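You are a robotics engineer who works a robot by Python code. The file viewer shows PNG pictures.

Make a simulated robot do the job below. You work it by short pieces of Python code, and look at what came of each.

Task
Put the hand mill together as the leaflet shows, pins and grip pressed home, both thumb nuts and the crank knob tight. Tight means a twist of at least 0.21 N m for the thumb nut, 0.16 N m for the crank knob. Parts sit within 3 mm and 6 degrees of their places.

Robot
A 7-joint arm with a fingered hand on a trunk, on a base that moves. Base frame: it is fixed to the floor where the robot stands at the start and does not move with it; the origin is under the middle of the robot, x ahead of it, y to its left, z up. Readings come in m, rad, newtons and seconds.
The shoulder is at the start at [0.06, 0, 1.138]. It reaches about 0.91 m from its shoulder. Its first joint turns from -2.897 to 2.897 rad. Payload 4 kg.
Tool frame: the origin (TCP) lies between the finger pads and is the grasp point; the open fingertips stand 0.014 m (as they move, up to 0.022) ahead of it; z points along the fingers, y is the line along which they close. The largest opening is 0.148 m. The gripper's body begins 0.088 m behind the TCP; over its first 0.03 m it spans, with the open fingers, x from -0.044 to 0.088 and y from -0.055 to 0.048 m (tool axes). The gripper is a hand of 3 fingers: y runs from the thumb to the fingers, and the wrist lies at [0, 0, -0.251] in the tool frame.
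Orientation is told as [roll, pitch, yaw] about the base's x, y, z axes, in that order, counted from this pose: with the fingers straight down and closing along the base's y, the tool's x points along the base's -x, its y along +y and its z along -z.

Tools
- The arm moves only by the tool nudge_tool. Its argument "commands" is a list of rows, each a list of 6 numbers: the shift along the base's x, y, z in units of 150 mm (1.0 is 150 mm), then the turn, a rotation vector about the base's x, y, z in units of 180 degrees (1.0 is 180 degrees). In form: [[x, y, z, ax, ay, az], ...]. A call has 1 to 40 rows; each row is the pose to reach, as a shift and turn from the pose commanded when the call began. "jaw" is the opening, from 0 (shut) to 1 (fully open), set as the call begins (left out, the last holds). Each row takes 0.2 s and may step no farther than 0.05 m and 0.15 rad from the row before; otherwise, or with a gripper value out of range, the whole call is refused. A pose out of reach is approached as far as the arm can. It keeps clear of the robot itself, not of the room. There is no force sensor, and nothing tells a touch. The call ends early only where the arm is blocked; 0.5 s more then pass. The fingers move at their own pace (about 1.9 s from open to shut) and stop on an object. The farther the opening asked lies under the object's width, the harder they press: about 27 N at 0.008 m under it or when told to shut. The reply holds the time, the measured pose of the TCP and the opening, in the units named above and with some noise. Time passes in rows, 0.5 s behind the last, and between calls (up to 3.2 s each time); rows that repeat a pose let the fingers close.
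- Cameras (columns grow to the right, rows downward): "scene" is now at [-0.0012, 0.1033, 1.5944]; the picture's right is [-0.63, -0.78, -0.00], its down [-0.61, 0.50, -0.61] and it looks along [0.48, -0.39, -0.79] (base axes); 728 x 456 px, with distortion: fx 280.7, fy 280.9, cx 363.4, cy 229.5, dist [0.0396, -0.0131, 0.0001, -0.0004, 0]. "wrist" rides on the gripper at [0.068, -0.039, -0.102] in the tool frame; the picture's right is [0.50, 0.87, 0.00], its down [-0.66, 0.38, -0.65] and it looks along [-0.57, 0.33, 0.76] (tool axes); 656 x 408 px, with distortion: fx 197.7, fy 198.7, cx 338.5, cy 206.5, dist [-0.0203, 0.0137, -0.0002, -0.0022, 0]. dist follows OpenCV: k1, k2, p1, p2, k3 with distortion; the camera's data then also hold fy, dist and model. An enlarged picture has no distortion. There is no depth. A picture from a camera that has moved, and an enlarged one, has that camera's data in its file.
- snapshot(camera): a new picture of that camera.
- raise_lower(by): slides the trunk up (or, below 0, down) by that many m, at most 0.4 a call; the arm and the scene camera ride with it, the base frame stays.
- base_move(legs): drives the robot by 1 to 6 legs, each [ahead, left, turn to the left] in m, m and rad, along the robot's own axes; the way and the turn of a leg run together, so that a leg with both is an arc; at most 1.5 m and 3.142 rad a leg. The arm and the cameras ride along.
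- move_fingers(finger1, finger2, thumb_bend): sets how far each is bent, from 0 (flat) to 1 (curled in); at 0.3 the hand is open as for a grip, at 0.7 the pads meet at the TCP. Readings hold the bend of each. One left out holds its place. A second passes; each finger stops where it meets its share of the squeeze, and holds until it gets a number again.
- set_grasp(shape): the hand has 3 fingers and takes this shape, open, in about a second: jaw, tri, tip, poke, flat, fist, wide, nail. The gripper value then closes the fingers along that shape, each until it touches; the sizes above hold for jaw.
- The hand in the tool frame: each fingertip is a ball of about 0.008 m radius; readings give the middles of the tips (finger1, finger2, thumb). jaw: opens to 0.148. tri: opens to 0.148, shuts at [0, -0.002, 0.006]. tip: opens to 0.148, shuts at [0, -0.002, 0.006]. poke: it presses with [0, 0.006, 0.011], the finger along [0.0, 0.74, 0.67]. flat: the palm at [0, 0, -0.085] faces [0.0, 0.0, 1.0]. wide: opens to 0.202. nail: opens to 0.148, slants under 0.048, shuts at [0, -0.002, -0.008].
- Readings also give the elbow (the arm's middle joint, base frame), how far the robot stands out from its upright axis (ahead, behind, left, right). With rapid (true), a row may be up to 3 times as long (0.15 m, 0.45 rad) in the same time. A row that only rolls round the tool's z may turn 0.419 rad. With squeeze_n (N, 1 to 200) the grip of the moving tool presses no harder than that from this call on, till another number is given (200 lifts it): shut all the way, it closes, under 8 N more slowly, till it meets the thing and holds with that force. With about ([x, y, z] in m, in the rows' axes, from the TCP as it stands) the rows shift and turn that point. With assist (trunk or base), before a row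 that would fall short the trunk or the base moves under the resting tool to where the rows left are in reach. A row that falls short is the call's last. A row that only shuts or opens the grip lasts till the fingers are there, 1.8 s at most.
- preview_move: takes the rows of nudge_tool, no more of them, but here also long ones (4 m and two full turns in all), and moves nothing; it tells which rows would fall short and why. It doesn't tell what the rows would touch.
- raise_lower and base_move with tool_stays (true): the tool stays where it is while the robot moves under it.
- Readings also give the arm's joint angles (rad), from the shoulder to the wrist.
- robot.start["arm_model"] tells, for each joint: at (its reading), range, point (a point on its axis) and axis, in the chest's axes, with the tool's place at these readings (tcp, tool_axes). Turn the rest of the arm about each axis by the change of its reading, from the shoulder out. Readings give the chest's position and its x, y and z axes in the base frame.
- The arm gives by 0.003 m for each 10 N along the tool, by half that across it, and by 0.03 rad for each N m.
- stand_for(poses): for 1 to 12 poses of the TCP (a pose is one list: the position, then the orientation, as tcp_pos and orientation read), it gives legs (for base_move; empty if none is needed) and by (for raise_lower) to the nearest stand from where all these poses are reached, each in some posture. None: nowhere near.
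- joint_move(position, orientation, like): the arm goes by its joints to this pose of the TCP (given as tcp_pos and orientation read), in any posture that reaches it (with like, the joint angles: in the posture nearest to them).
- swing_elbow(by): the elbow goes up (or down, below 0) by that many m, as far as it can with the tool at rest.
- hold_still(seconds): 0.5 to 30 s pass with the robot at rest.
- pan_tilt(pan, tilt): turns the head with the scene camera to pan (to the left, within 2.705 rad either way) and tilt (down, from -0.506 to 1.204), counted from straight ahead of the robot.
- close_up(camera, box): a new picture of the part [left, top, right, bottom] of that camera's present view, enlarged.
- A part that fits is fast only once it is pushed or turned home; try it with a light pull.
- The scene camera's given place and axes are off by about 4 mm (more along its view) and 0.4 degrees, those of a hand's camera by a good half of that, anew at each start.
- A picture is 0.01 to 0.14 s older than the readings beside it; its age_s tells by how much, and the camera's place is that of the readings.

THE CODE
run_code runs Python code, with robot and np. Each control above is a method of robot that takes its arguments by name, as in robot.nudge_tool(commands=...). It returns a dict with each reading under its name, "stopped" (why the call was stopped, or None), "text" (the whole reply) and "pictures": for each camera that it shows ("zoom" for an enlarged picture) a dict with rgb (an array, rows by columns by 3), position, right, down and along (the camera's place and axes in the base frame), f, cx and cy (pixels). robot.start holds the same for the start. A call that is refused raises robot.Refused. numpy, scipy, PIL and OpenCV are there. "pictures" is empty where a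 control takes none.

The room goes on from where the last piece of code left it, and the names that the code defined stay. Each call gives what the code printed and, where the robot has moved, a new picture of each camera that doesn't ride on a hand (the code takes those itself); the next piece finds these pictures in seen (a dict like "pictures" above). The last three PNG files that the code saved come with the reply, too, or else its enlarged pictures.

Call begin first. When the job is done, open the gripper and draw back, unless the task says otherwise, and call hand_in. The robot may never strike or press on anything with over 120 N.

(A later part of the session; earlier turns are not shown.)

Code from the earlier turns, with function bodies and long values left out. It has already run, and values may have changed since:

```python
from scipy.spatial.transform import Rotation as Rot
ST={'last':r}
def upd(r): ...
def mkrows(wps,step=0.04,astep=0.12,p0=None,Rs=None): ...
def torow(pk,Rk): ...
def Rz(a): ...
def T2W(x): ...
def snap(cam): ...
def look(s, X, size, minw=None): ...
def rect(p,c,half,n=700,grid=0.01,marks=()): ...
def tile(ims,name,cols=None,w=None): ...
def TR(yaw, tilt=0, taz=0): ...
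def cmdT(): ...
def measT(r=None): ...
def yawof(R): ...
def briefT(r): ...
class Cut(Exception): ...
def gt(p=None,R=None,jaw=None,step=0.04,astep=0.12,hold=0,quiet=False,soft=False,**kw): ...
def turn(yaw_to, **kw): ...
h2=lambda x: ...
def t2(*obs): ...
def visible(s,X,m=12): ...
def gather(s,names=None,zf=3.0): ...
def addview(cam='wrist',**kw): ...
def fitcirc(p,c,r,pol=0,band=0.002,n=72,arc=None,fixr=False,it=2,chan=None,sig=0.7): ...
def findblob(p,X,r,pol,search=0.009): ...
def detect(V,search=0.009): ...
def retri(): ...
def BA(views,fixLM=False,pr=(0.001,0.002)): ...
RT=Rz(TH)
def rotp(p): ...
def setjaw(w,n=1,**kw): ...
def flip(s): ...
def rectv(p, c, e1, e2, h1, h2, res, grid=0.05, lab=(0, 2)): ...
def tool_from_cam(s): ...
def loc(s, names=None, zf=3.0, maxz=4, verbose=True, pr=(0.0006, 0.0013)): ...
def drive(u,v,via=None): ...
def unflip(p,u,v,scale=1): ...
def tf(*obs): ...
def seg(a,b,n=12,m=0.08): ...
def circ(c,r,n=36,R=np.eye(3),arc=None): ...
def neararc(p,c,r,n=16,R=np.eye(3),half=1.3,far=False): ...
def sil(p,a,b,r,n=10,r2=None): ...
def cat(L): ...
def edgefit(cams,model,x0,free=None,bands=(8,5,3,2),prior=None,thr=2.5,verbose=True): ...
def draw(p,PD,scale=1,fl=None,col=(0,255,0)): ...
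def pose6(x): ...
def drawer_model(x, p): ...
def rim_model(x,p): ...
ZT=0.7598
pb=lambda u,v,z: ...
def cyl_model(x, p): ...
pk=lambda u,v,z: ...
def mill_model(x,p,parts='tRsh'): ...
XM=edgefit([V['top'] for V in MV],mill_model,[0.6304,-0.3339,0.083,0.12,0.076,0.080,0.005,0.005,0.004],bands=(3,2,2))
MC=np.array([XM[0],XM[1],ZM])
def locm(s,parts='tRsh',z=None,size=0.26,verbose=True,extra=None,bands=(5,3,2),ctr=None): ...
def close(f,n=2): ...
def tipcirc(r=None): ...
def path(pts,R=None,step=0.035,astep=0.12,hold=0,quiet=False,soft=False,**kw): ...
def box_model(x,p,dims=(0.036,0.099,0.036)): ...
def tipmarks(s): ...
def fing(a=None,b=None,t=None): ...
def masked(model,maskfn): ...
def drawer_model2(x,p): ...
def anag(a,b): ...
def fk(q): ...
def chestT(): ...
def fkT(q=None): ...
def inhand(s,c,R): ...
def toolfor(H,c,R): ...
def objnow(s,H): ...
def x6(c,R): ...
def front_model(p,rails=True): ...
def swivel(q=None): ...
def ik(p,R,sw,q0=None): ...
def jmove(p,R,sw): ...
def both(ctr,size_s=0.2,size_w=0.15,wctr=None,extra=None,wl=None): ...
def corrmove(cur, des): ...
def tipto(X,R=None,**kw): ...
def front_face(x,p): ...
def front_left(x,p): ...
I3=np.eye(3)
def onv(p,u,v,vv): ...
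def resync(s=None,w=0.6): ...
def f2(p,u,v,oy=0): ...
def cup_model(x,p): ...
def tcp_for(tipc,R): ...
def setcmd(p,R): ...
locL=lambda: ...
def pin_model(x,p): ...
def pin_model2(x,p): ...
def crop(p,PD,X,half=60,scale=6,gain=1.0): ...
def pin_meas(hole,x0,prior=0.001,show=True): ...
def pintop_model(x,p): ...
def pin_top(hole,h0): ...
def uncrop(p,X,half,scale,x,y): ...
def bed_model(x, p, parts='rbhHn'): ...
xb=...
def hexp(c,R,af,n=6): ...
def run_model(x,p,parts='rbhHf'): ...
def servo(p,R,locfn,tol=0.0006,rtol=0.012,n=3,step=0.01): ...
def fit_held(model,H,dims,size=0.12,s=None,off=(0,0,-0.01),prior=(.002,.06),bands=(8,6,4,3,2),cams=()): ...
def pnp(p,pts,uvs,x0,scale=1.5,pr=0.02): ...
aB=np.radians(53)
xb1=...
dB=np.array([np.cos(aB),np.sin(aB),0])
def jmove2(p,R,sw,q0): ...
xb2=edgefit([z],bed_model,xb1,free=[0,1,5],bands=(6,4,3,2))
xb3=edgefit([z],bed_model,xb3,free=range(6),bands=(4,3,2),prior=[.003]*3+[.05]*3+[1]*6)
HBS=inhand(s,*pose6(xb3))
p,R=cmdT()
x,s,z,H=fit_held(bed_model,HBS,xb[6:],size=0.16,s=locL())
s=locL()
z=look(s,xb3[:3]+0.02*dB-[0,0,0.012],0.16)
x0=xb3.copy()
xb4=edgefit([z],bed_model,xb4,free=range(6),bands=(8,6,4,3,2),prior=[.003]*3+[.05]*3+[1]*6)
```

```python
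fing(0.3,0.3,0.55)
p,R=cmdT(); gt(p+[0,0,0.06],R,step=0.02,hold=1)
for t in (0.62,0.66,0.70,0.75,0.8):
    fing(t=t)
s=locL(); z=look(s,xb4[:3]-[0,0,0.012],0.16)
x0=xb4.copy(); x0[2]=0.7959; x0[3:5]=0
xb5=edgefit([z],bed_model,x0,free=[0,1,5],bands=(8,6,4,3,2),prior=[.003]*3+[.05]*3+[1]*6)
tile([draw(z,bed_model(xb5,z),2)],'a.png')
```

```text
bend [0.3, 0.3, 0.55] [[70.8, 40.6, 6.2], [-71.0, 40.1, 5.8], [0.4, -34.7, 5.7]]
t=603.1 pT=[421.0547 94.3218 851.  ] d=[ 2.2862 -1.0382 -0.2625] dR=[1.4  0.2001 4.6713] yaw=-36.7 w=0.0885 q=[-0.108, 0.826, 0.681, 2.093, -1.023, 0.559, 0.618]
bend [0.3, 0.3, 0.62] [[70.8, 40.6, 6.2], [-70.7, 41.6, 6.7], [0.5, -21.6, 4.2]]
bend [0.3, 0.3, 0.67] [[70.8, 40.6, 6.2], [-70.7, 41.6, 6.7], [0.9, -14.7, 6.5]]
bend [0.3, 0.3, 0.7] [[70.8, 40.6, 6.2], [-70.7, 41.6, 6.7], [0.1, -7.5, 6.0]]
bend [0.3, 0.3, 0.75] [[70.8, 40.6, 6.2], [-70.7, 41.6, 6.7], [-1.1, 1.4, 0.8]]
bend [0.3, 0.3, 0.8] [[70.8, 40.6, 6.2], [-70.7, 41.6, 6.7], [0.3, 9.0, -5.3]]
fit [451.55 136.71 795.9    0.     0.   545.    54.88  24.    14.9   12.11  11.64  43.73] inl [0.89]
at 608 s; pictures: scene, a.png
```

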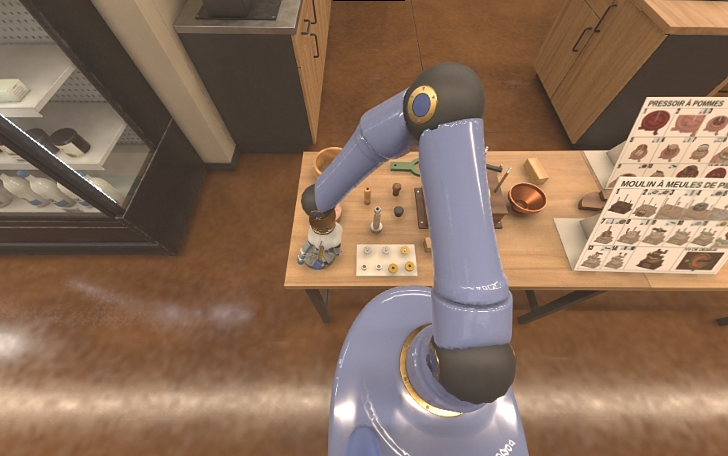

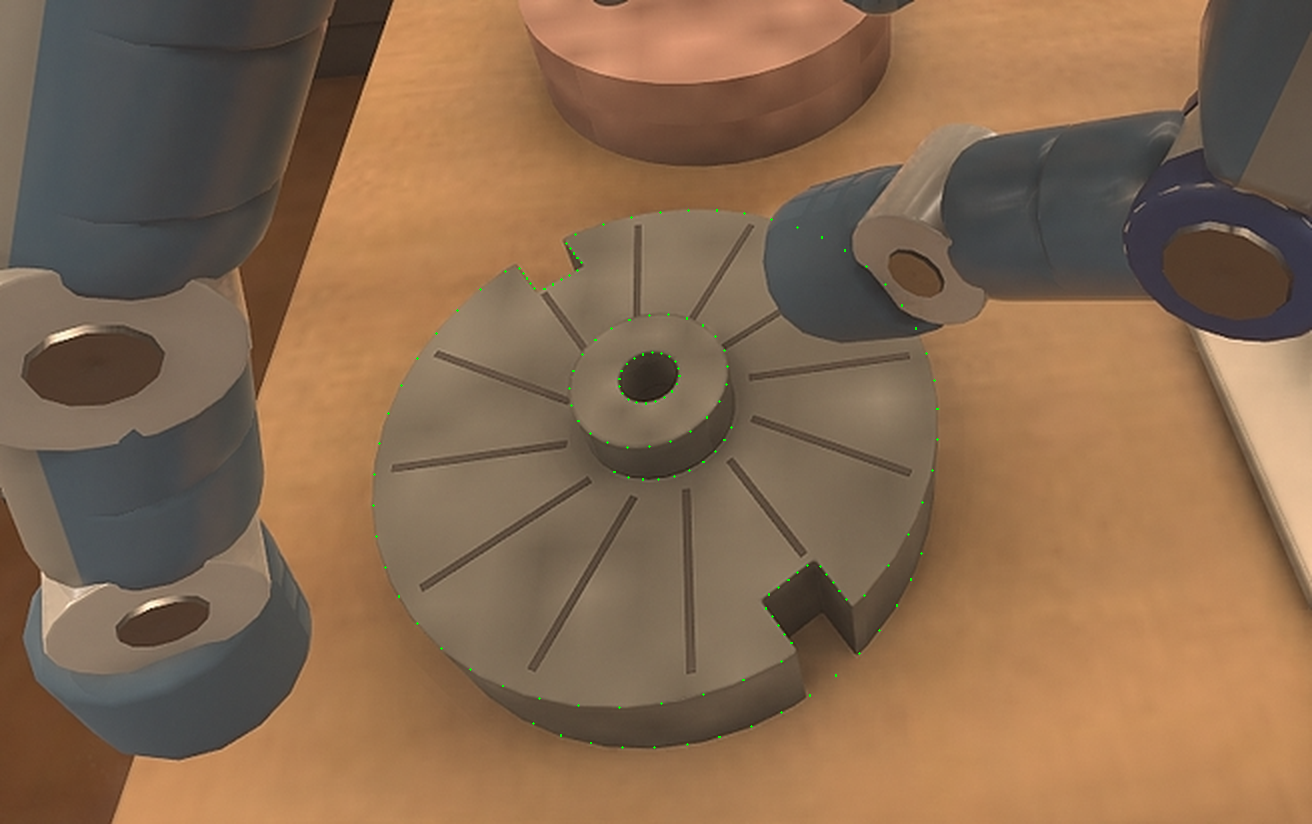

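```python
fing(0.30,0.30,0.68)
PINL=np.array([0,0.0362,0.006]); thB=0.41
RB=TR(aB-np.pi/2,-thB,aB)
pB=np.array([xb5[0],xb5[1],ZT+0.014])-0.003*dB-RB@PINL
gt(pB+[0,0,0.06],RB,step=0.03)
gt(pB+[0,0,0.03],RB,step=0.02,hold=1)
s=servo(pB+[0,0,0.03],RB,locL)
print(ST['last']['fingertips'])
z=look(s,xb5[:3]-[0,0,0.012],0.16)
xb6=edgefit([z],bed_model,xb5,free=[0,1,5],bands=(6,4,3,2),prior=[.003]*3+[.05]*3+[1]*6)
tile([draw(z,bed_model(xb6,z)),rect(s,[xb6[0],xb6[1],0.7838],0.1,marks=tipmarks(s))],'a.png')
```

```text
bend [0.3, 0.3, 0.68] [[70.8, 40.6, 6.2], [-70.7, 41.6, 6.7], [-0.1, -12.3, 6.4]]
t=609.8 pT=[433.2878 107.1145 852.9  ] d=[ 2.0852 -2.5905 -0.8324] dR=[2.0026 5.9991 3.6778] yaw=-36.7 w=0.073 q=[-0.241, 1.107, 0.74, 1.566, -0.745, 1.234, 0.332]
t=610.7 pT=[434.3466 106.6914 823.3  ] d=[ 3.144 -3.0136 -0.4324] dR=[ 3.2063 2.5922 -0.3302] yaw=-37.0 w=0.073 q=[-0.264, 1.162, 0.703, 1.545, -0.771, 1.189, 0.337]
 servo err [ 1.25 -1.62 -1.39] [2.6 3.  0.8]
 servo err [0.16 0.04 1.03] [4.4 2.9 0.8]
 servo err [ 1.14 -0.51 -0.64] [3.5 2.1 3.4]
[[0.0708, 0.0406, 0.0062], [-0.0722, 0.0413, 0.0059], [-0.0001, -0.0123, 0.0064]]
fit [451.39 136.29 795.9    0.     0.   547.24  54.88  24.    14.9   12.11  11.64  43.73] inl [0.84]
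at 612 s; pictures: scene, a.png
```

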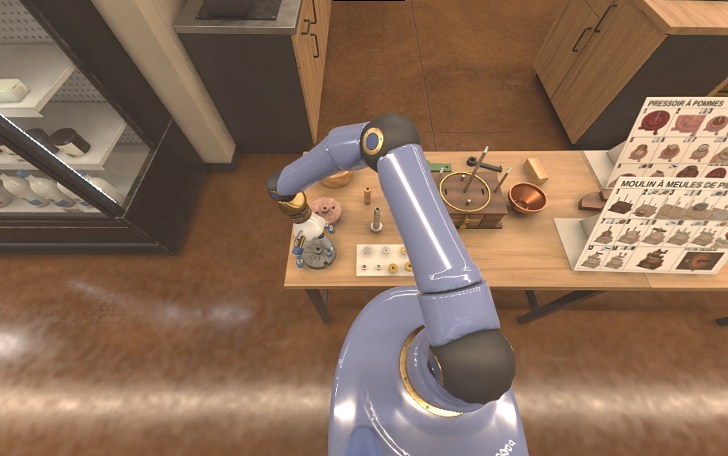

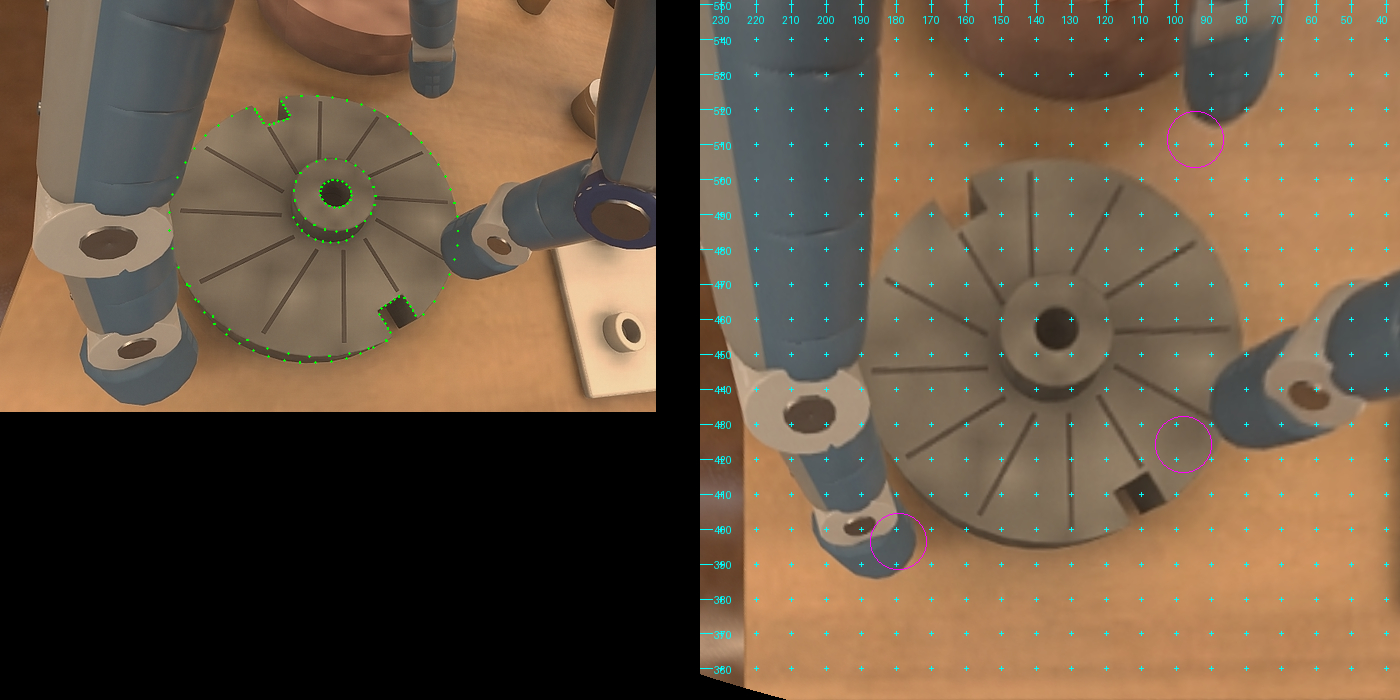

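```python
gt(pB+[0,0,0.008],RB,step=0.011,hold=1)
s=locL(); resync(s,1.0)
gt(pB+[0,0,0.0003],RB,step=0.004,hold=1)
def rel_tips(s,c,d):
    pt,Rt=tool_from_cam(s); e=np.array([-d[1],d[0],0])
    for t in ST['last']['fingertips']:
        X=pt+Rt@np.array(t)-c; print('  tip along,side,up',np.round([X@d*1000,X@e*1000,X[2]*1000],1))
s=locL(); z=look(s,xb5[:3]-[0,0,0.012],0.16)
xb6=edgefit([z],bed_model,xb5,free=[0,1,2,5],bands=(6,4,3,2),prior=[.003]*3+[.05]*3+[1]*6)
rel_tips(s,xb6[:3]-[0,0,0.0361],dB)
tile([draw(z,bed_model(xb6,z),2)],'a.png')
```

```text
t=612.5 pT=[432.0551 111.0261 801.2  ] d=[ 0.8525 1.3211 -0.5324] dR=[3.8049 3.3945 1.6693] yaw=-36.8 w=0.073 q=[-0.286, 1.206, 0.681, 1.518, -0.784, 1.162, 0.342]
resync [ 0.0135  1.4349 -1.1377] [2.8231 2.3117 2.6212]
t=613.5 pT=[430.2057 109.1394 795.2  ] d=[-0.9969 -0.5656 1.1676] dR=[-1.8046 -2.3965 0.6718] yaw=-37.0 w=0.073 q=[-0.291, 1.215, 0.67, 1.52, -0.791, 1.152, 0.349]
fit [450.8  135.64 796.61   0.     0.   545.62  54.88  24.    14.9   12.11  11.64  43.73] inl [0.86]
  tip along,side,up [ 0.7 70.3 12.3]
  tip along,side,up [  1.6 -72.7  12.7]
  tip along,side,up [-47.9  -0.6  33.4]
at 614 s; pictures: scene, a.png
```

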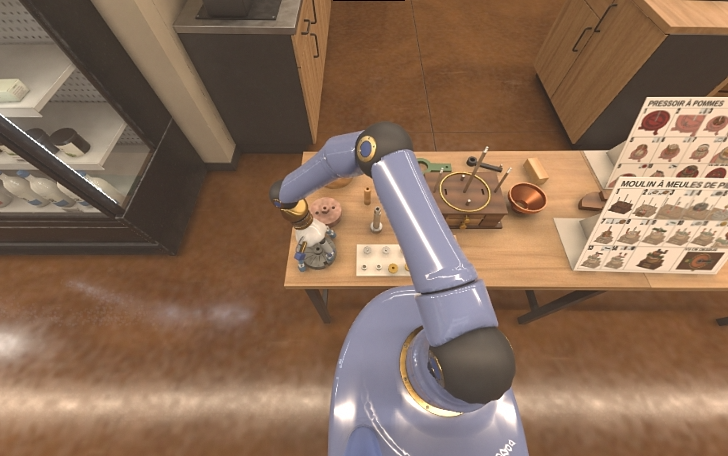

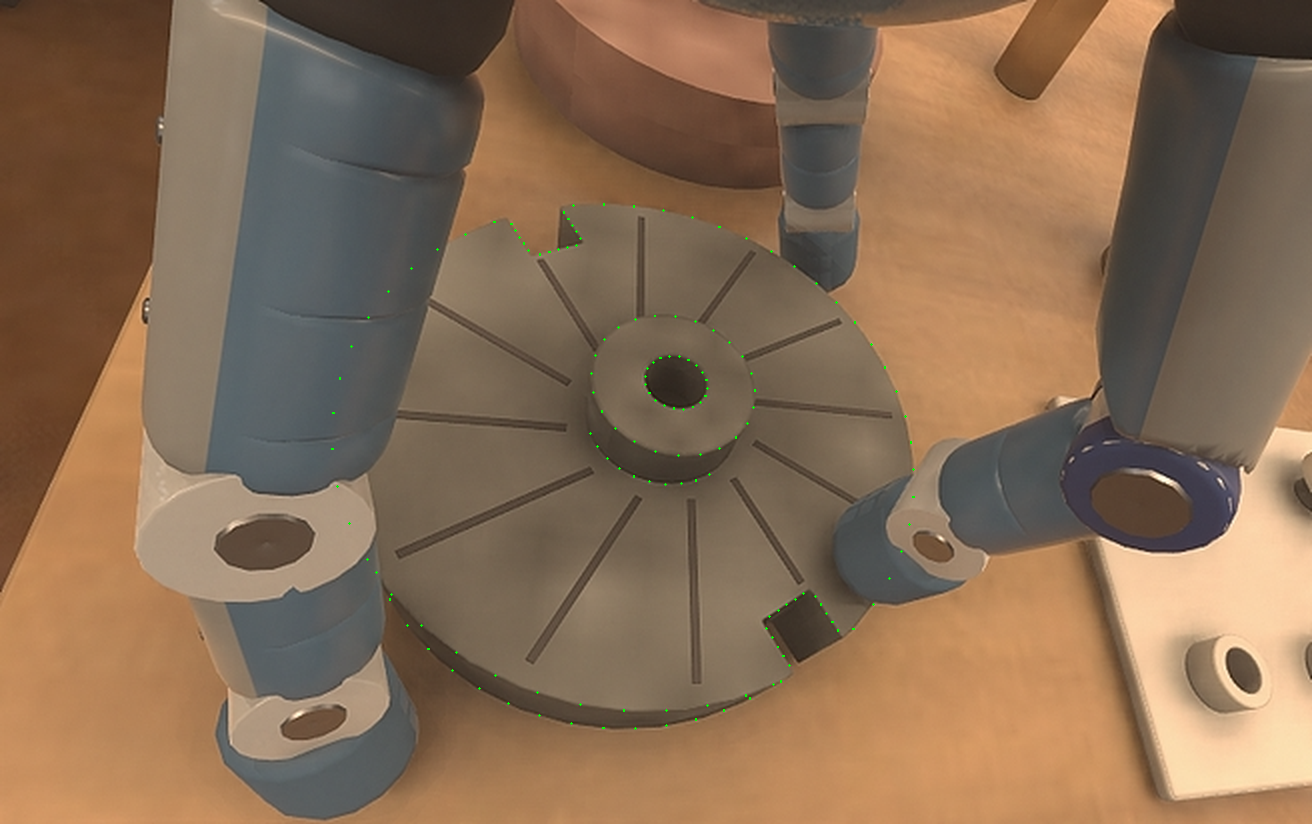

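```python
fing(0.50,0.50)
upd(robot.hold_still(seconds=0.6)); print(ST['last']['bend'],ST['last']['fingertips'],briefT(ST['last']))
s=locL(); z=look(s,xb5[:3]-[0,0,0.012],0.16)
xb7=edgefit([z],bed_model,xb6,free=range(6),bands=(8,6,4,3,2),prior=[.003]*3+[.05]*3+[1]*6)
rel_tips(s,xb7[:3]-[0,0,0.0361],dB)
HBS=inhand(s,*pose6(xb7)); print(HBS[0])
p,R=cmdT()
gt(p+[0,0,0.012],R,step=0.004,hold=2)
print(ST['last']['bend'],ST['last']['fingertips'])
x,s,z,H=fit_held(bed_model,HBS,xb[6:],size=0.16,s=locL())
print(H[0]); rel_tips(s,x[:3]-[0,0,0.0361],dB)
tile([draw(z,bed_model(x,z),2)],'a.png')
```

```text
bend [0.38, 0.38, 0.68] [[59.1, 31.2, 8.3], [-57.8, 31.9, 9.2], [-0.1, -12.3, 6.4]]
[0.38, 0.38, 0.68] [[0.0591, 0.0312, 0.0083], [-0.0578, 0.0319, 0.0092], [-0.0001, -0.0123, 0.0064]] t=616.0 pT=[430.7692 108.9898 796.5  ] d=[-0.4334 -0.7152 2.4676] dR=[-4.2014 -0.5898 -0.3327] yaw=-37.1 w=0.0586 q=[-0.293, 1.216, 0.67, 1.518, -0.789, 1.155, 0.349]
fit [448.47 134.51 797.73   4.06   1.87 538.33  54.88  24.    14.9   12.11  11.64  43.73] inl [0.82]
  tip along,side,up [-6.2 57.8 13.7]
  tip along,side,up [ -5.9 -59.1  12.7]
  tip along,side,up [-45.3  -1.4  32.9]
[ 0.0013  0.028  -0.0147]
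t=617.9 pT=[430.4385 109.4147 808.6  ] d=[-0.7641 -0.2903 2.5676] dR=[-1.6074 -3.7969 0.6738] yaw=-37.0 w=0.0586 q=[-0.288, 1.185, 0.677, 1.539, -0.778, 1.162, 0.351]
[0.38, 0.38, 0.68] [[0.0591, 0.0312, 0.0083], [-0.0578, 0.0319, 0.0092], [-0.0001, -0.0123, 0.0064]]
fit [448.11 136.08 808.6  -29.88  21.46 539.25  54.88  24.    14.9   12.11  11.64  43.73] inl [0.8]
[ 0.0013  0.029  -0.0145]
  tip along,side,up [-7.2 57.7 14.1]
  tip along,side,up [ -6.7 -59.2  13.5]
  tip along,side,up [-46.2  -1.4  33.4]
at 618 s; pictures: scene, a.png
```

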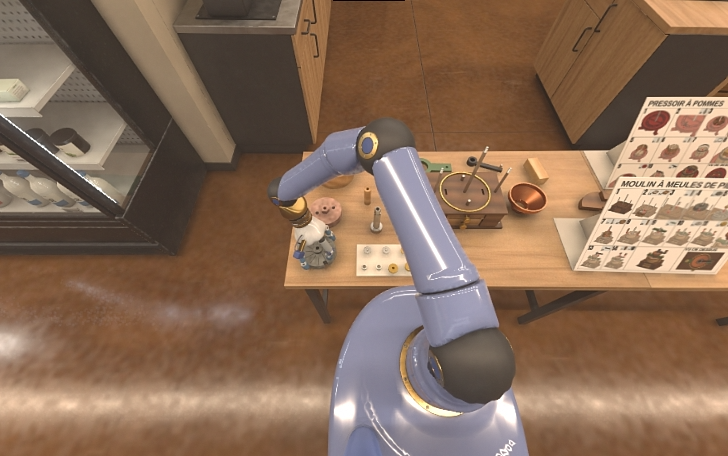

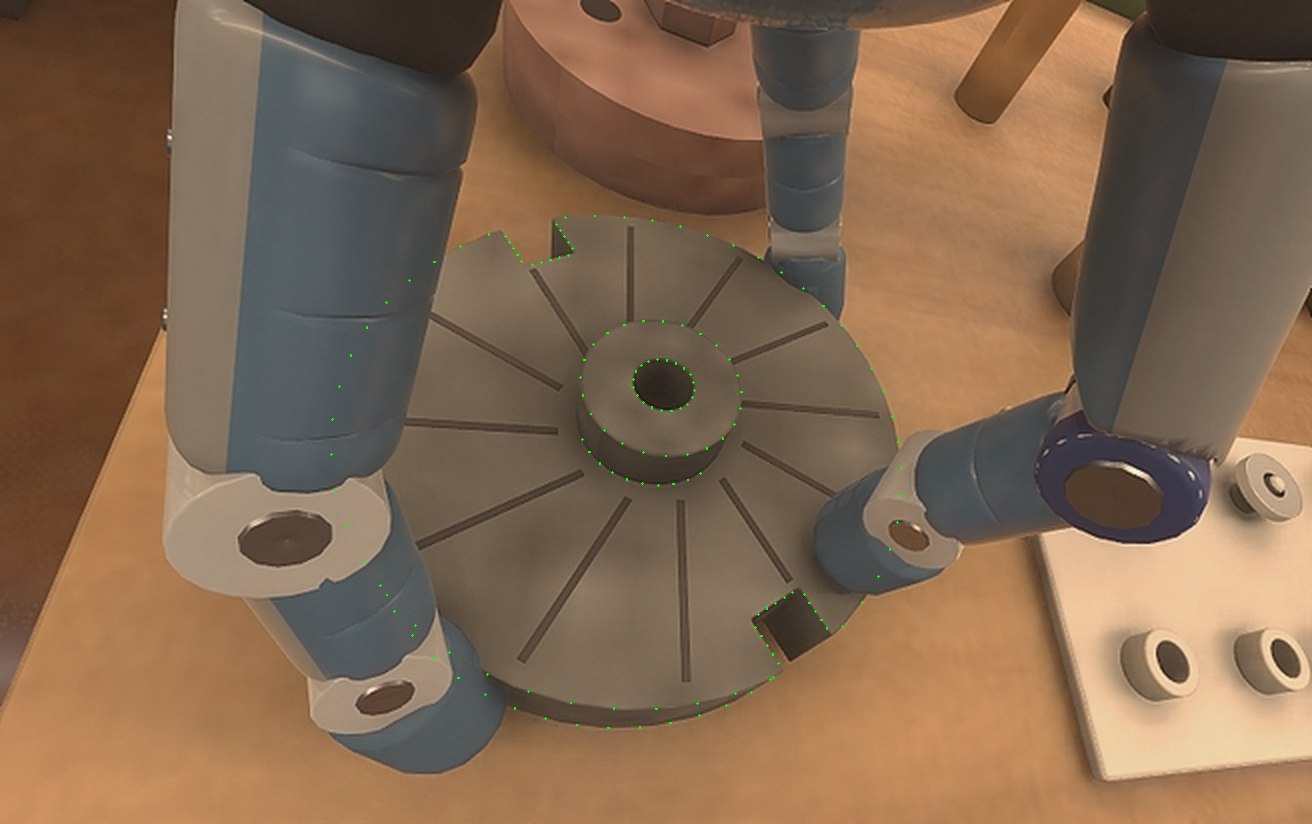

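```python
HBS=H
upd(robot.hold_still(seconds=6.0))
x,s,z,H=fit_held(bed_model,HBS,xb[6:],size=0.16,s=locL()); print(H[0]*1000, ST['last']['fingertips'])
p,R=cmdT()
gt(p+[0,0,0.03],R,step=0.01,hold=1)
x,s,z,H=fit_held(bed_model,HBS,xb[6:],size=0.16,s=locL()); print(H[0]*1000, ST['last']['fingertips'])
```

```text
fit [447.98 136.08 809.04 -30.18  22.13 539.41  54.88  24.    14.9   12.11  11.64  43.73] inl [0.8]
[  1.3058  28.9942 -14.5252] [[0.0591, 0.0312, 0.0083], [-0.0578, 0.0319, 0.0092], [-0.0001, -0.0123, 0.0064]]
t=624.8 pT=[429.0177 106.4028 838.6  ] d=[-2.1849 -3.3022 2.5676] dR=[-2.2089 -4.5957 0.6743] yaw=-37.0 w=0.0586 q=[-0.251, 1.121, 0.724, 1.58, -0.764, 1.204, 0.356]
fit [447.67 133.85 838.76 -29.84  21.07 539.94  54.88  24.    14.9   12.11  11.64  43.73] inl [0.82]
[  1.3071  29.0256 -14.5227] [[0.0591, 0.0312, 0.0083], [-0.0578, 0.0319, 0.0092], [-0.0001, -0.0123, 0.0064]]
at 625 s; pictures: scene, 1151_zoom.png, 1152_zoom.png, 1153_zoom.png
```

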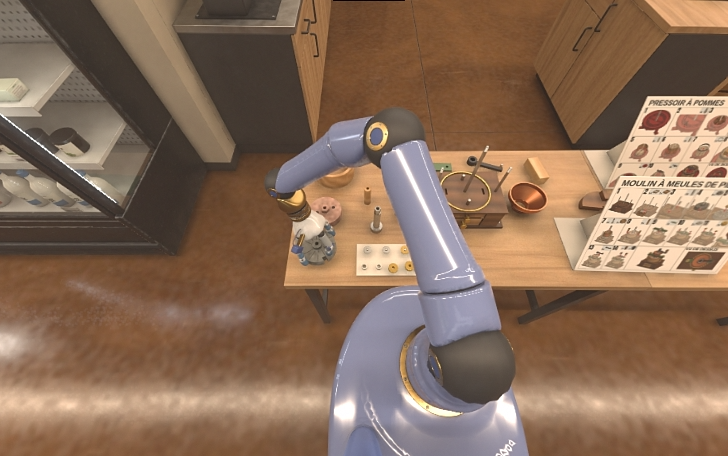

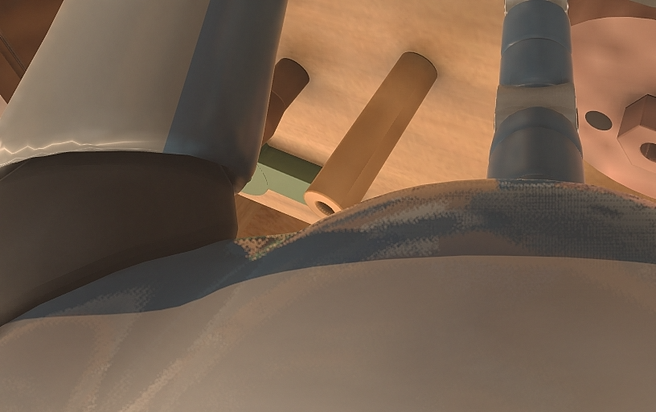

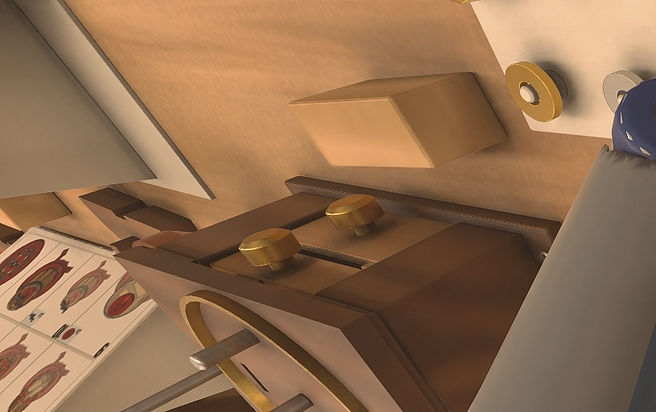

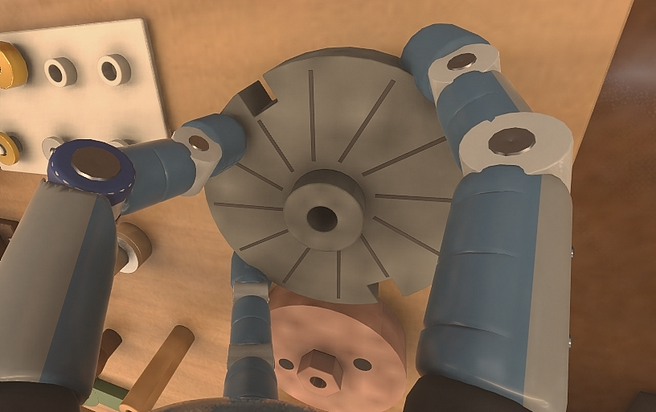

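```python
HBS=H
c0=np.array([0.45,0.10,1.105]); p1,R1=toolfor(HBS,c0,Rz(0.54))
path([(cmdT()[0]+[0,0,0.08],R1),(p1,R1)],step=0.025)
drive(0.12,-0.23)
pO,RO=toolfor(HBS,[MC[0],MC[1],1.105],I3)
rows=mkrows([(T2W(pO),RT@RO)],0.025,0.08)
print(robot.preview_move(commands=[torow(*x) for x in rows])['text'][:400])
print(ik(pO,RO,-25))
x,s,z,H=fit_held(bed_model,HBS,xb[6:],size=0.16); print(H[0]*1000)
tile([draw(z,bed_model(x,z))],'a.png')
```

```text
t=627.6 pT=[ 430.6976  73.1658 1104.2  ] d=[-0.9387 -0.2042 2.1528] dR=[-4.7301 -2.4532 2.303 ] yaw=-36.9 w=0.0586 q=[-0.007, 0.616, 0.991, 1.585, -0.483, 1.607, 0.164]
robot [ 0.117  -0.2307  1.1512] head 0.0012541324863108994 None t=629.0 pT=[ 495.7776  -0.1668 1103.  ] d=[0. 0. 0.] dR=[0. 0. 0.] yaw=-37.0 w=0.0582 q=[-0.009, 0.62, 0.99, 1.583, -0.485, 1.607, 0.164]
every row is in reach
fingertips at the last pose, as now bent (base frame): [[0.5, -0.439, 1.083], [0.512, -0.556, 1.083], [0.467, -0.502, 1.101]]
(array([ 0.6384,  0.6321,  0.7388,  1.4275, -0.524 ,  1.6091, -0.2304]), np.float64(1.4400417611013824e-27))
fit [ 514.2    26.39 1105.7    -3.21  -10.98  535.49   54.88   24.     14.9    12.11   11.64   43.73] inl [0.82]
[  1.2702  29.098  -14.1723]
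at 629 s; pictures: scene, a.png
```

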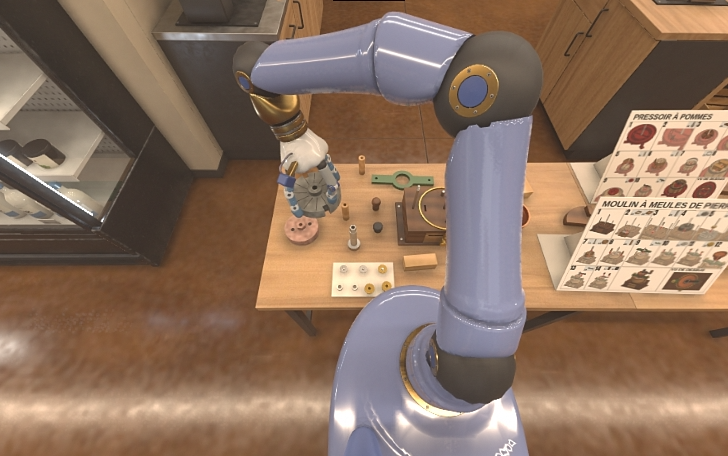

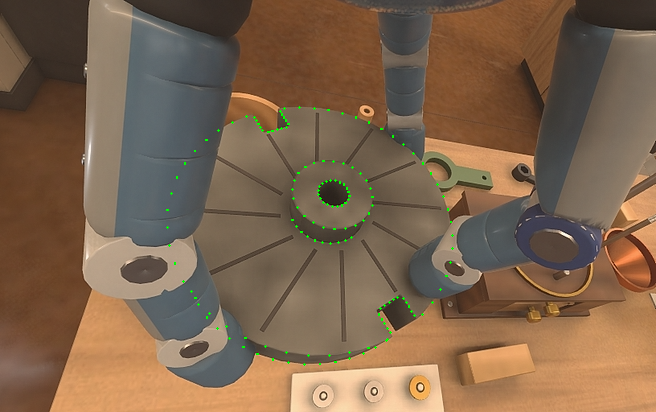

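```python
HBS=H
pO,RO=toolfor(HBS,[MC[0],MC[1],1.105],I3)
gt(pO,RO,step=0.025,astep=0.06,hold=1)
upd(robot.pan_tilt(pan=-0.3,tilt=0.8))
sw=locL(); ss=snap('scene')
x,s,z,H=fit_held(bed_model,HBS,xb[6:],size=0.16,s=sw); print(H[0]*1000)
zs=look(ss,MC+[0,0,0.14],0.36)
tile([draw(sw,mill_model(XM,sw,'tRs'),2),draw(zs,cat([mill_model(XM,zs,'tRs'),bed_model(x,zs)]),1.8)],'a.png',cols=1)
```

```text
t=632.6 pT=[ 599.2671 -349.4678 1105.  ] d=[-1.819 -2.2259 2.3564] dR=[ 4.7412 3.6414 -4.4088] yaw=-67.9 w=0.0582 q=[0.639, 0.635, 0.737, 1.417, -0.52, 1.625, -0.239]
fit [ 628.63 -335.43 1105.09   -2.47   11.04   -4.24   54.88   24.     14.9    12.11   11.64   43.73] inl [0.78]
[  1.2295  29.8213 -13.7877]
at 634 s; pictures: scene, a.png
```

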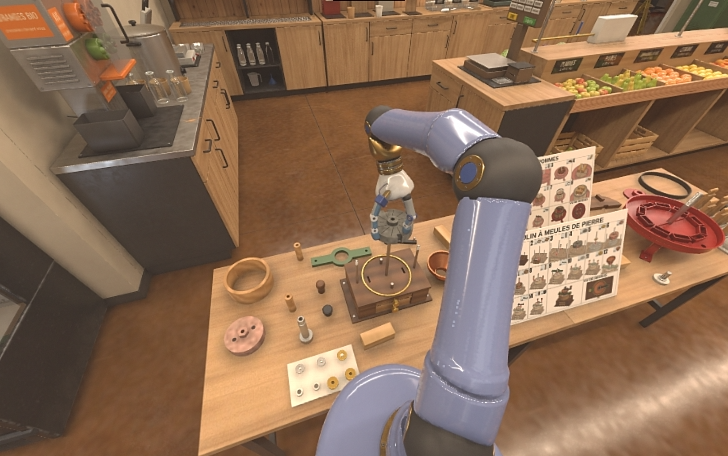

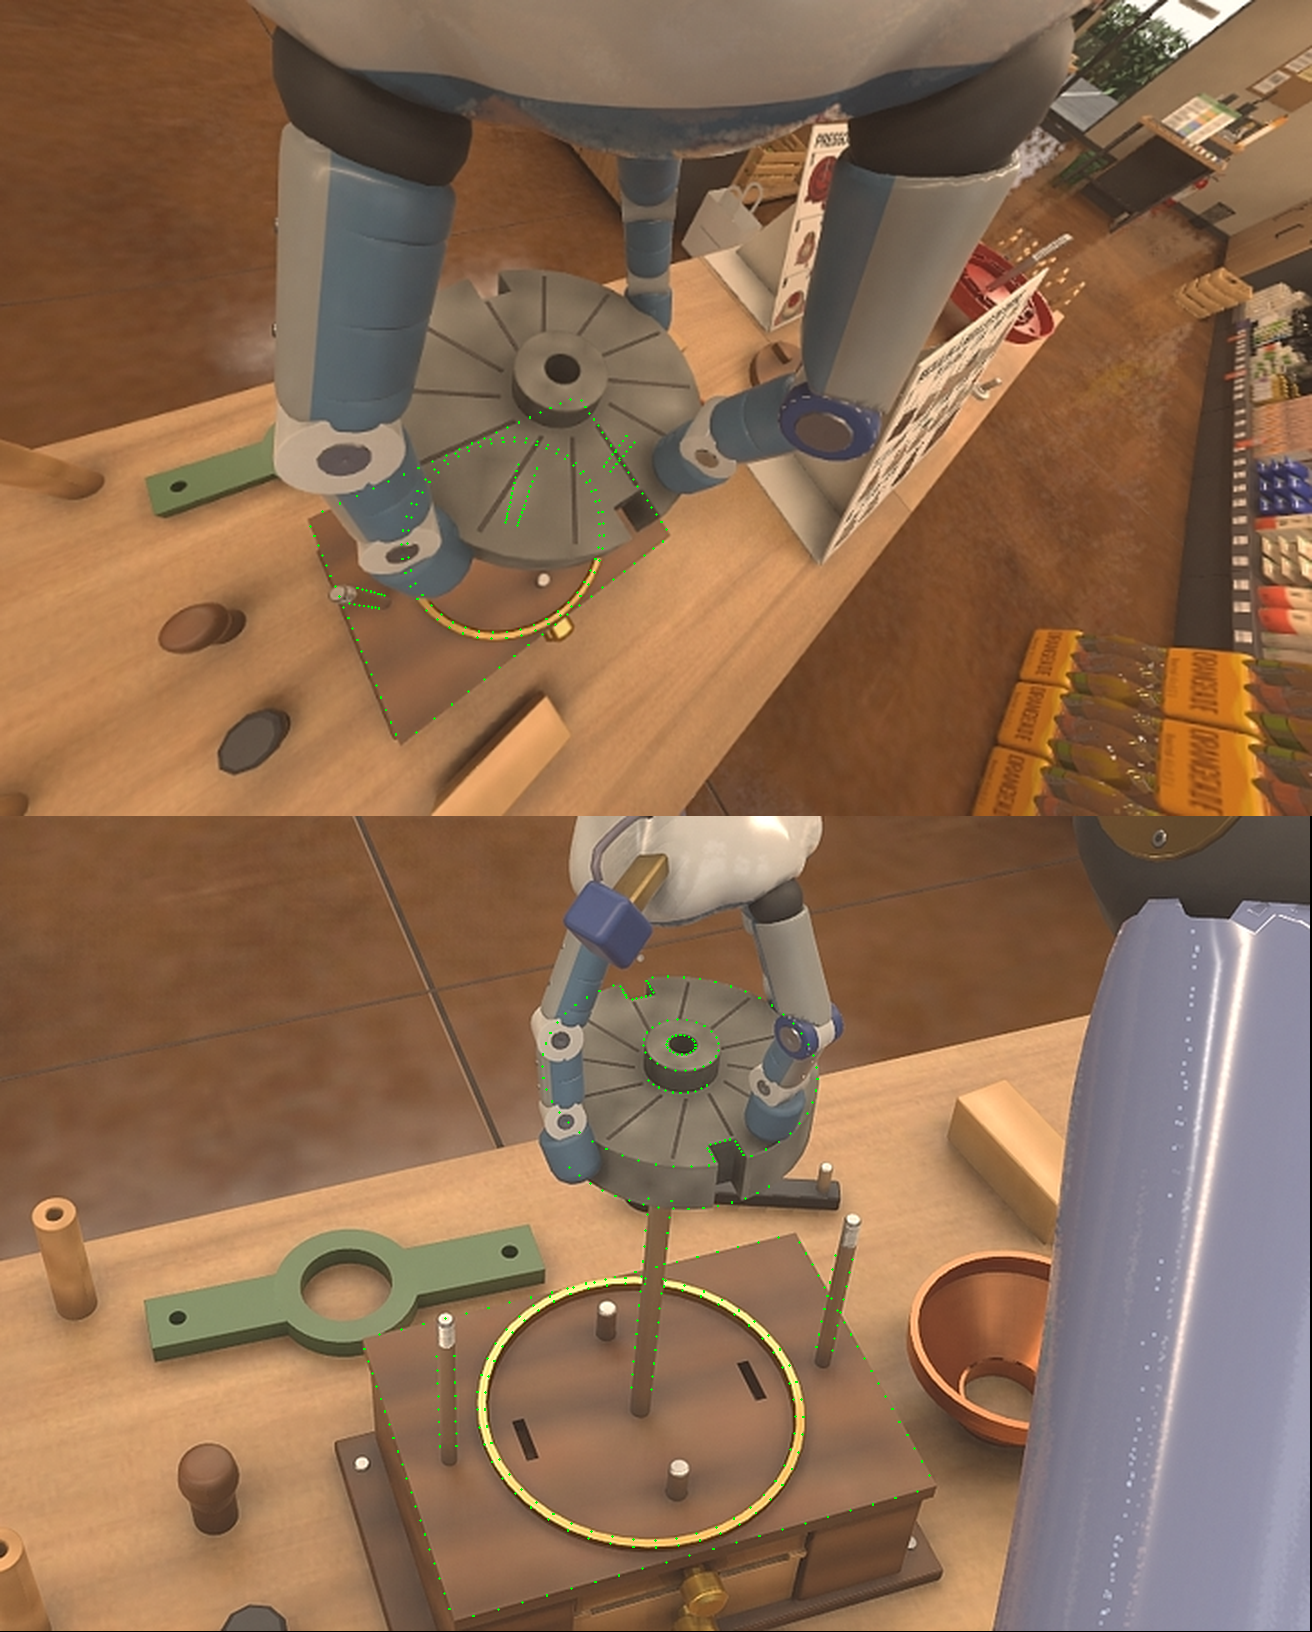

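```python
def meas2(model,H,dims,size=0.16,off=(0,0,-0.012),parts='tRs',wparts='tR',bands=(6,4,3,2),wsize=0.3,prior=(.002,.05),show=None,ssize=None):
    sw=locm(snap('wrist'),parts=wparts,size=wsize,verbose=False)
    ss=locm(snap('scene'),parts=parts,size=0.28,bands=(6,3,2),verbose=False)
    c,R=objnow(sw,H); zw=look(sw,c+np.array(off),size); zs=look(ss,c+np.array(off),ssize or size)
    pr=[prior[0]]*3+[prior[1]]*3+[1]*len(dims)
    xw=edgefit([zw],model,np.r_[x6(c,R),dims],free=range(6),bands=bands,prior=pr,verbose=False)
    xj=edgefit([zw,zs],model,xw,free=range(6),bands=(4,3,2),prior=pr,verbose=False)
    Hn=inhand(sw,*pose6(xw))
    o=np.r_[MC[0],MC[1],0,0,0,0]
    print('wrist',((xw[:6]-o)*1000).round(1),'joint',((xj[:6]-o)*1000).round(1),'inhand',(Hn[0]*1000).round(1))
    if show: tile([draw(zw,model(xj,zw)),draw(zs,model(xj,zs))],show)
    return xj,Hn,sw,ss
xj,HBS,sw,ss=meas2(bed_model,H,xb[6:])
for k in range(2):
    p,R=corrmove(pose6(xj),([MC[0],MC[1],1.0463+0.0361+0.005],I3))
    gt(p,R,step=0.008,hold=1)
    xj,HBS,sw,ss=meas2(bed_model,HBS,xb[6:],show='a.png')
```

```text
wrist [  -1.5   -1.6 1104.6   -2.1   10.6   -4. ] joint [  -1.6   -1.7 1104.6   -1.5    9.3   -5.2] inhand [  1.2  29.8 -13.8]
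t=634.7 pT=[ 602.6797 -346.5057 1085.3  ] d=[-0.0716 -0.8327 0.0855] dR=[-0.0375 -0.2219 0.3338] yaw=-67.4 w=0.0582 q=[0.651, 0.658, 0.759, 1.45, -0.546, 1.581, -0.215]
wrist [   1.     1.3 1087.5   -3.8    1.7    4.2] joint [   0.9    1.1 1087.3   -2.2   -1.9    5.9] inhand [  1.2  29.9 -13.8]
t=635.2 pT=[ 602.0219 -347.1118 1085.3  ] d=[ 0.2835 -0.5347 -0.0441] dR=[-0.5594 -3.6209 5.2207] yaw=-67.4 w=0.0582 q=[0.653, 0.656, 0.759, 1.452, -0.546, 1.58, -0.216]
wrist [   1.    -0.2 1086.3   -1.8    3.1    3.2] joint [   1.    -0.2 1086.5    1.3    2.6    2.6] inhand [  1.2  29.9 -13.7]
at 635 s; pictures: scene, a.png
```

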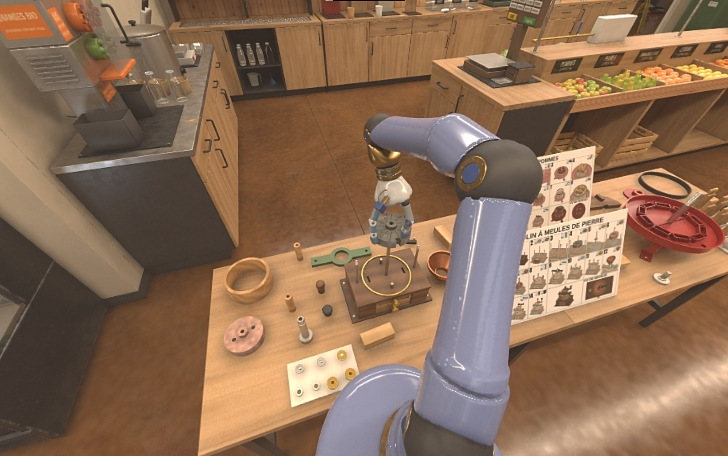

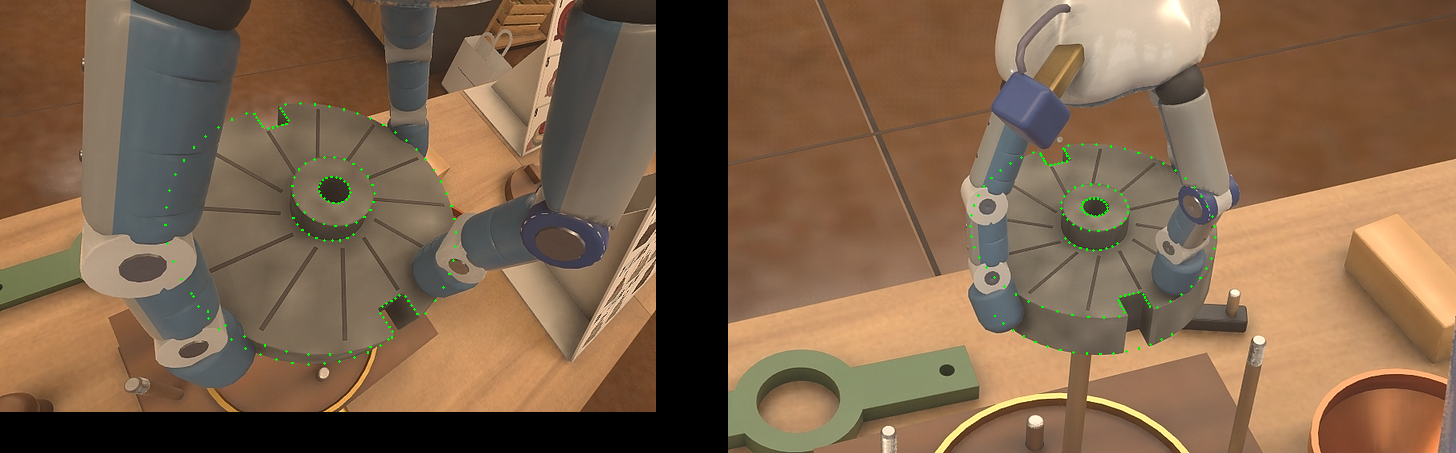

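```python
def lower_to(zs,model,dims,H,xj,gain=0.7,yaw=0.0,ctr=None,step=0.004,tolz=0.0018,**kw):
    ctr=MC if ctr is None else ctr
    for zt in zs:
        c,Rc=pose6(xj); des=c+gain*(np.array([ctr[0],ctr[1],0])-c); des[2]=zt
        Rd=Rot.from_rotvec(Rot.from_matrix(Rz(yaw)@Rc.T).as_rotvec()*gain).as_matrix()@Rc
        p,R=corrmove((c,Rc),(des,Rd)); r=gt(p,R,step=step,hold=1,quiet=True)
        H0=H; xj,H,sw,ss=meas2(model,H,dims,**kw)
        pm,Rm=measT(); print('   want',round(zt*1000,1),'d',((pm-cmdT()[0])*1000).round(1))
        if xj[2]-zt>tolz or np.linalg.norm(H[0]-H0[0])>0.0012: print('STOP'); break
    return xj,H
xj,HBS=lower_to([1.083,1.080,1.077,1.073,1.068,1.064,1.061,1.056],bed_model,xb[6:],HBS,xj,show='a.png')
```

```text
wrist [  -0.1    0.3 1083.8   -3.1    2.4   -3.6] joint [  -0.2    0.3 1084.     0.1    1.7   -3.6] inhand [  1.2  29.9 -13.7]
   want 1083.0 d [ 0.1 -1.1  1. ]
wrist [  -0.7    0.1 1080.    -2.8    4.1   -3.5] joint [  -0.8   -0.1 1080.    -1.     0.4   -4.1] inhand [  1.3  29.9 -13.7]
   want 1080.0 d [-0.6 -0.3  1. ]
wrist [  -0.8   -0.5 1076.9   -2.3    1.4   -3.4] joint [  -0.9   -0.5 1077.4   -5.     5.5   -2.3] inhand [  1.2  29.9 -13.7]
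   want 1077.0 d [-0.8 -1.7  1.6]
wrist [   0.1    0.3 1073.5   -0.3   -2.6    4.2] joint [  -0.    -0.1 1072.7    3.4   -7.5    8. ] inhand [  1.2  29.9 -13.7]
   want 1073.0 d [-1.8 -0.7  1.4]
wrist [   0.6    0.7 1067.9   -0.1    2.5   -4.5] joint [   0.5    0.7 1068.     1.1    1.4   -3.1] inhand [  1.2  30.  -13.7]
   want 1068.0 d [-0.1 -0.   0.7]
wrist [   1.1    0.1 1063.9   -0.4    6.2   -2.8] joint [   1.    -0.1 1063.8    1.1    2.3    0.5] inhand [  1.3  29.8 -13.7]
   want 1064.0 d [ 0.6 -0.6  0.8]
wrist [   0.5    0.2 1062.4   -1.1    5.7   -1.8] joint [   0.4   -0.2 1061.2   -5.9    3.2   -0.6] inhand [  1.3  29.9 -13.7]
   want 1061.0 d [-0.5 -0.6  0.9]
wrist [  -0.5   -0.1 1057.6    0.9   -1.    -2.3] joint [  -0.5   -0.2 1057.3    0.9   -2.3   -1.5] inhand [  1.3  29.9 -13.7]
   want 1056.0 d [-1.  -0.1  1.8]
at 641 s; pictures: scene, a.png
```

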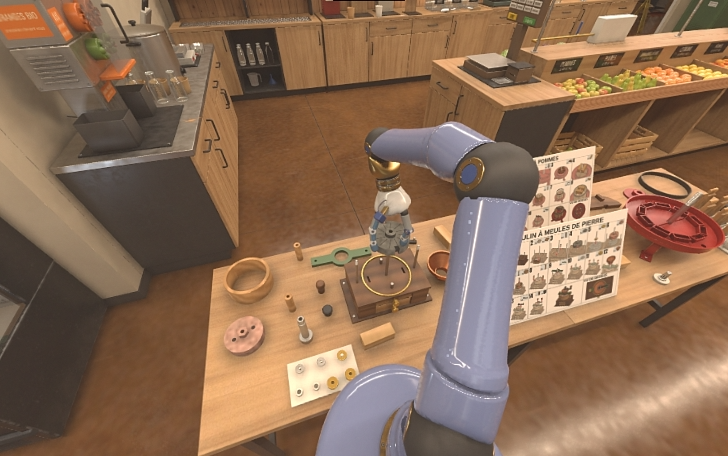

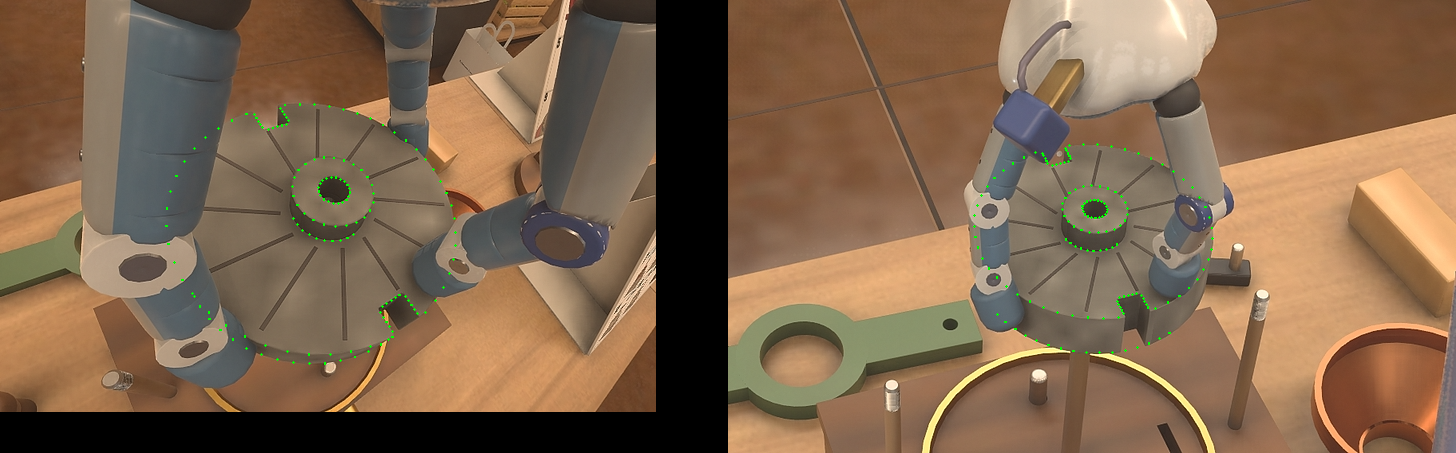

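```python
xj,HBS=lower_to([1.047,1.034,1.020],bed_model,xb[6:],HBS,xj,gain=0.5,step=0.005,tolz=0.003,show='a.png')
print(ST['last']['fingertips'])
```

```text
wrist [  -0.9    1.1 1045.6   -1.    -1.9   -3.1] joint [  -1.     0.9 1046.1    7.2   -0.2    3.2] inhand [  1.3  30.  -13.6]
   want 1047.0 d [-0.6  0.8  0.9]
wrist [  -0.1    0.8 1033.2  -12.3   15.2   -2.6] joint [  -0.1    0.7 1033.2  -11.    15.7   -3.1] inhand [  1.4  30.4 -13.7]
   want 1034.0 d [-1.3 -0.2  0.3]
wrist [   0.7   -0.2 1020.    -6.3    5.9   -1.9] joint [   0.6   -0.3 1020.    -5.5    5.    -0.2] inhand [  1.5  30.2 -13.5]
   want 1020.0 d [-0.2 -0.7 -0.1]
[[0.0597, 0.0314, 0.0093], [-0.0577, 0.0302, 0.0092], [-0.0011, -0.012, 0.0062]]
at 644 s; pictures: scene, a.png
```

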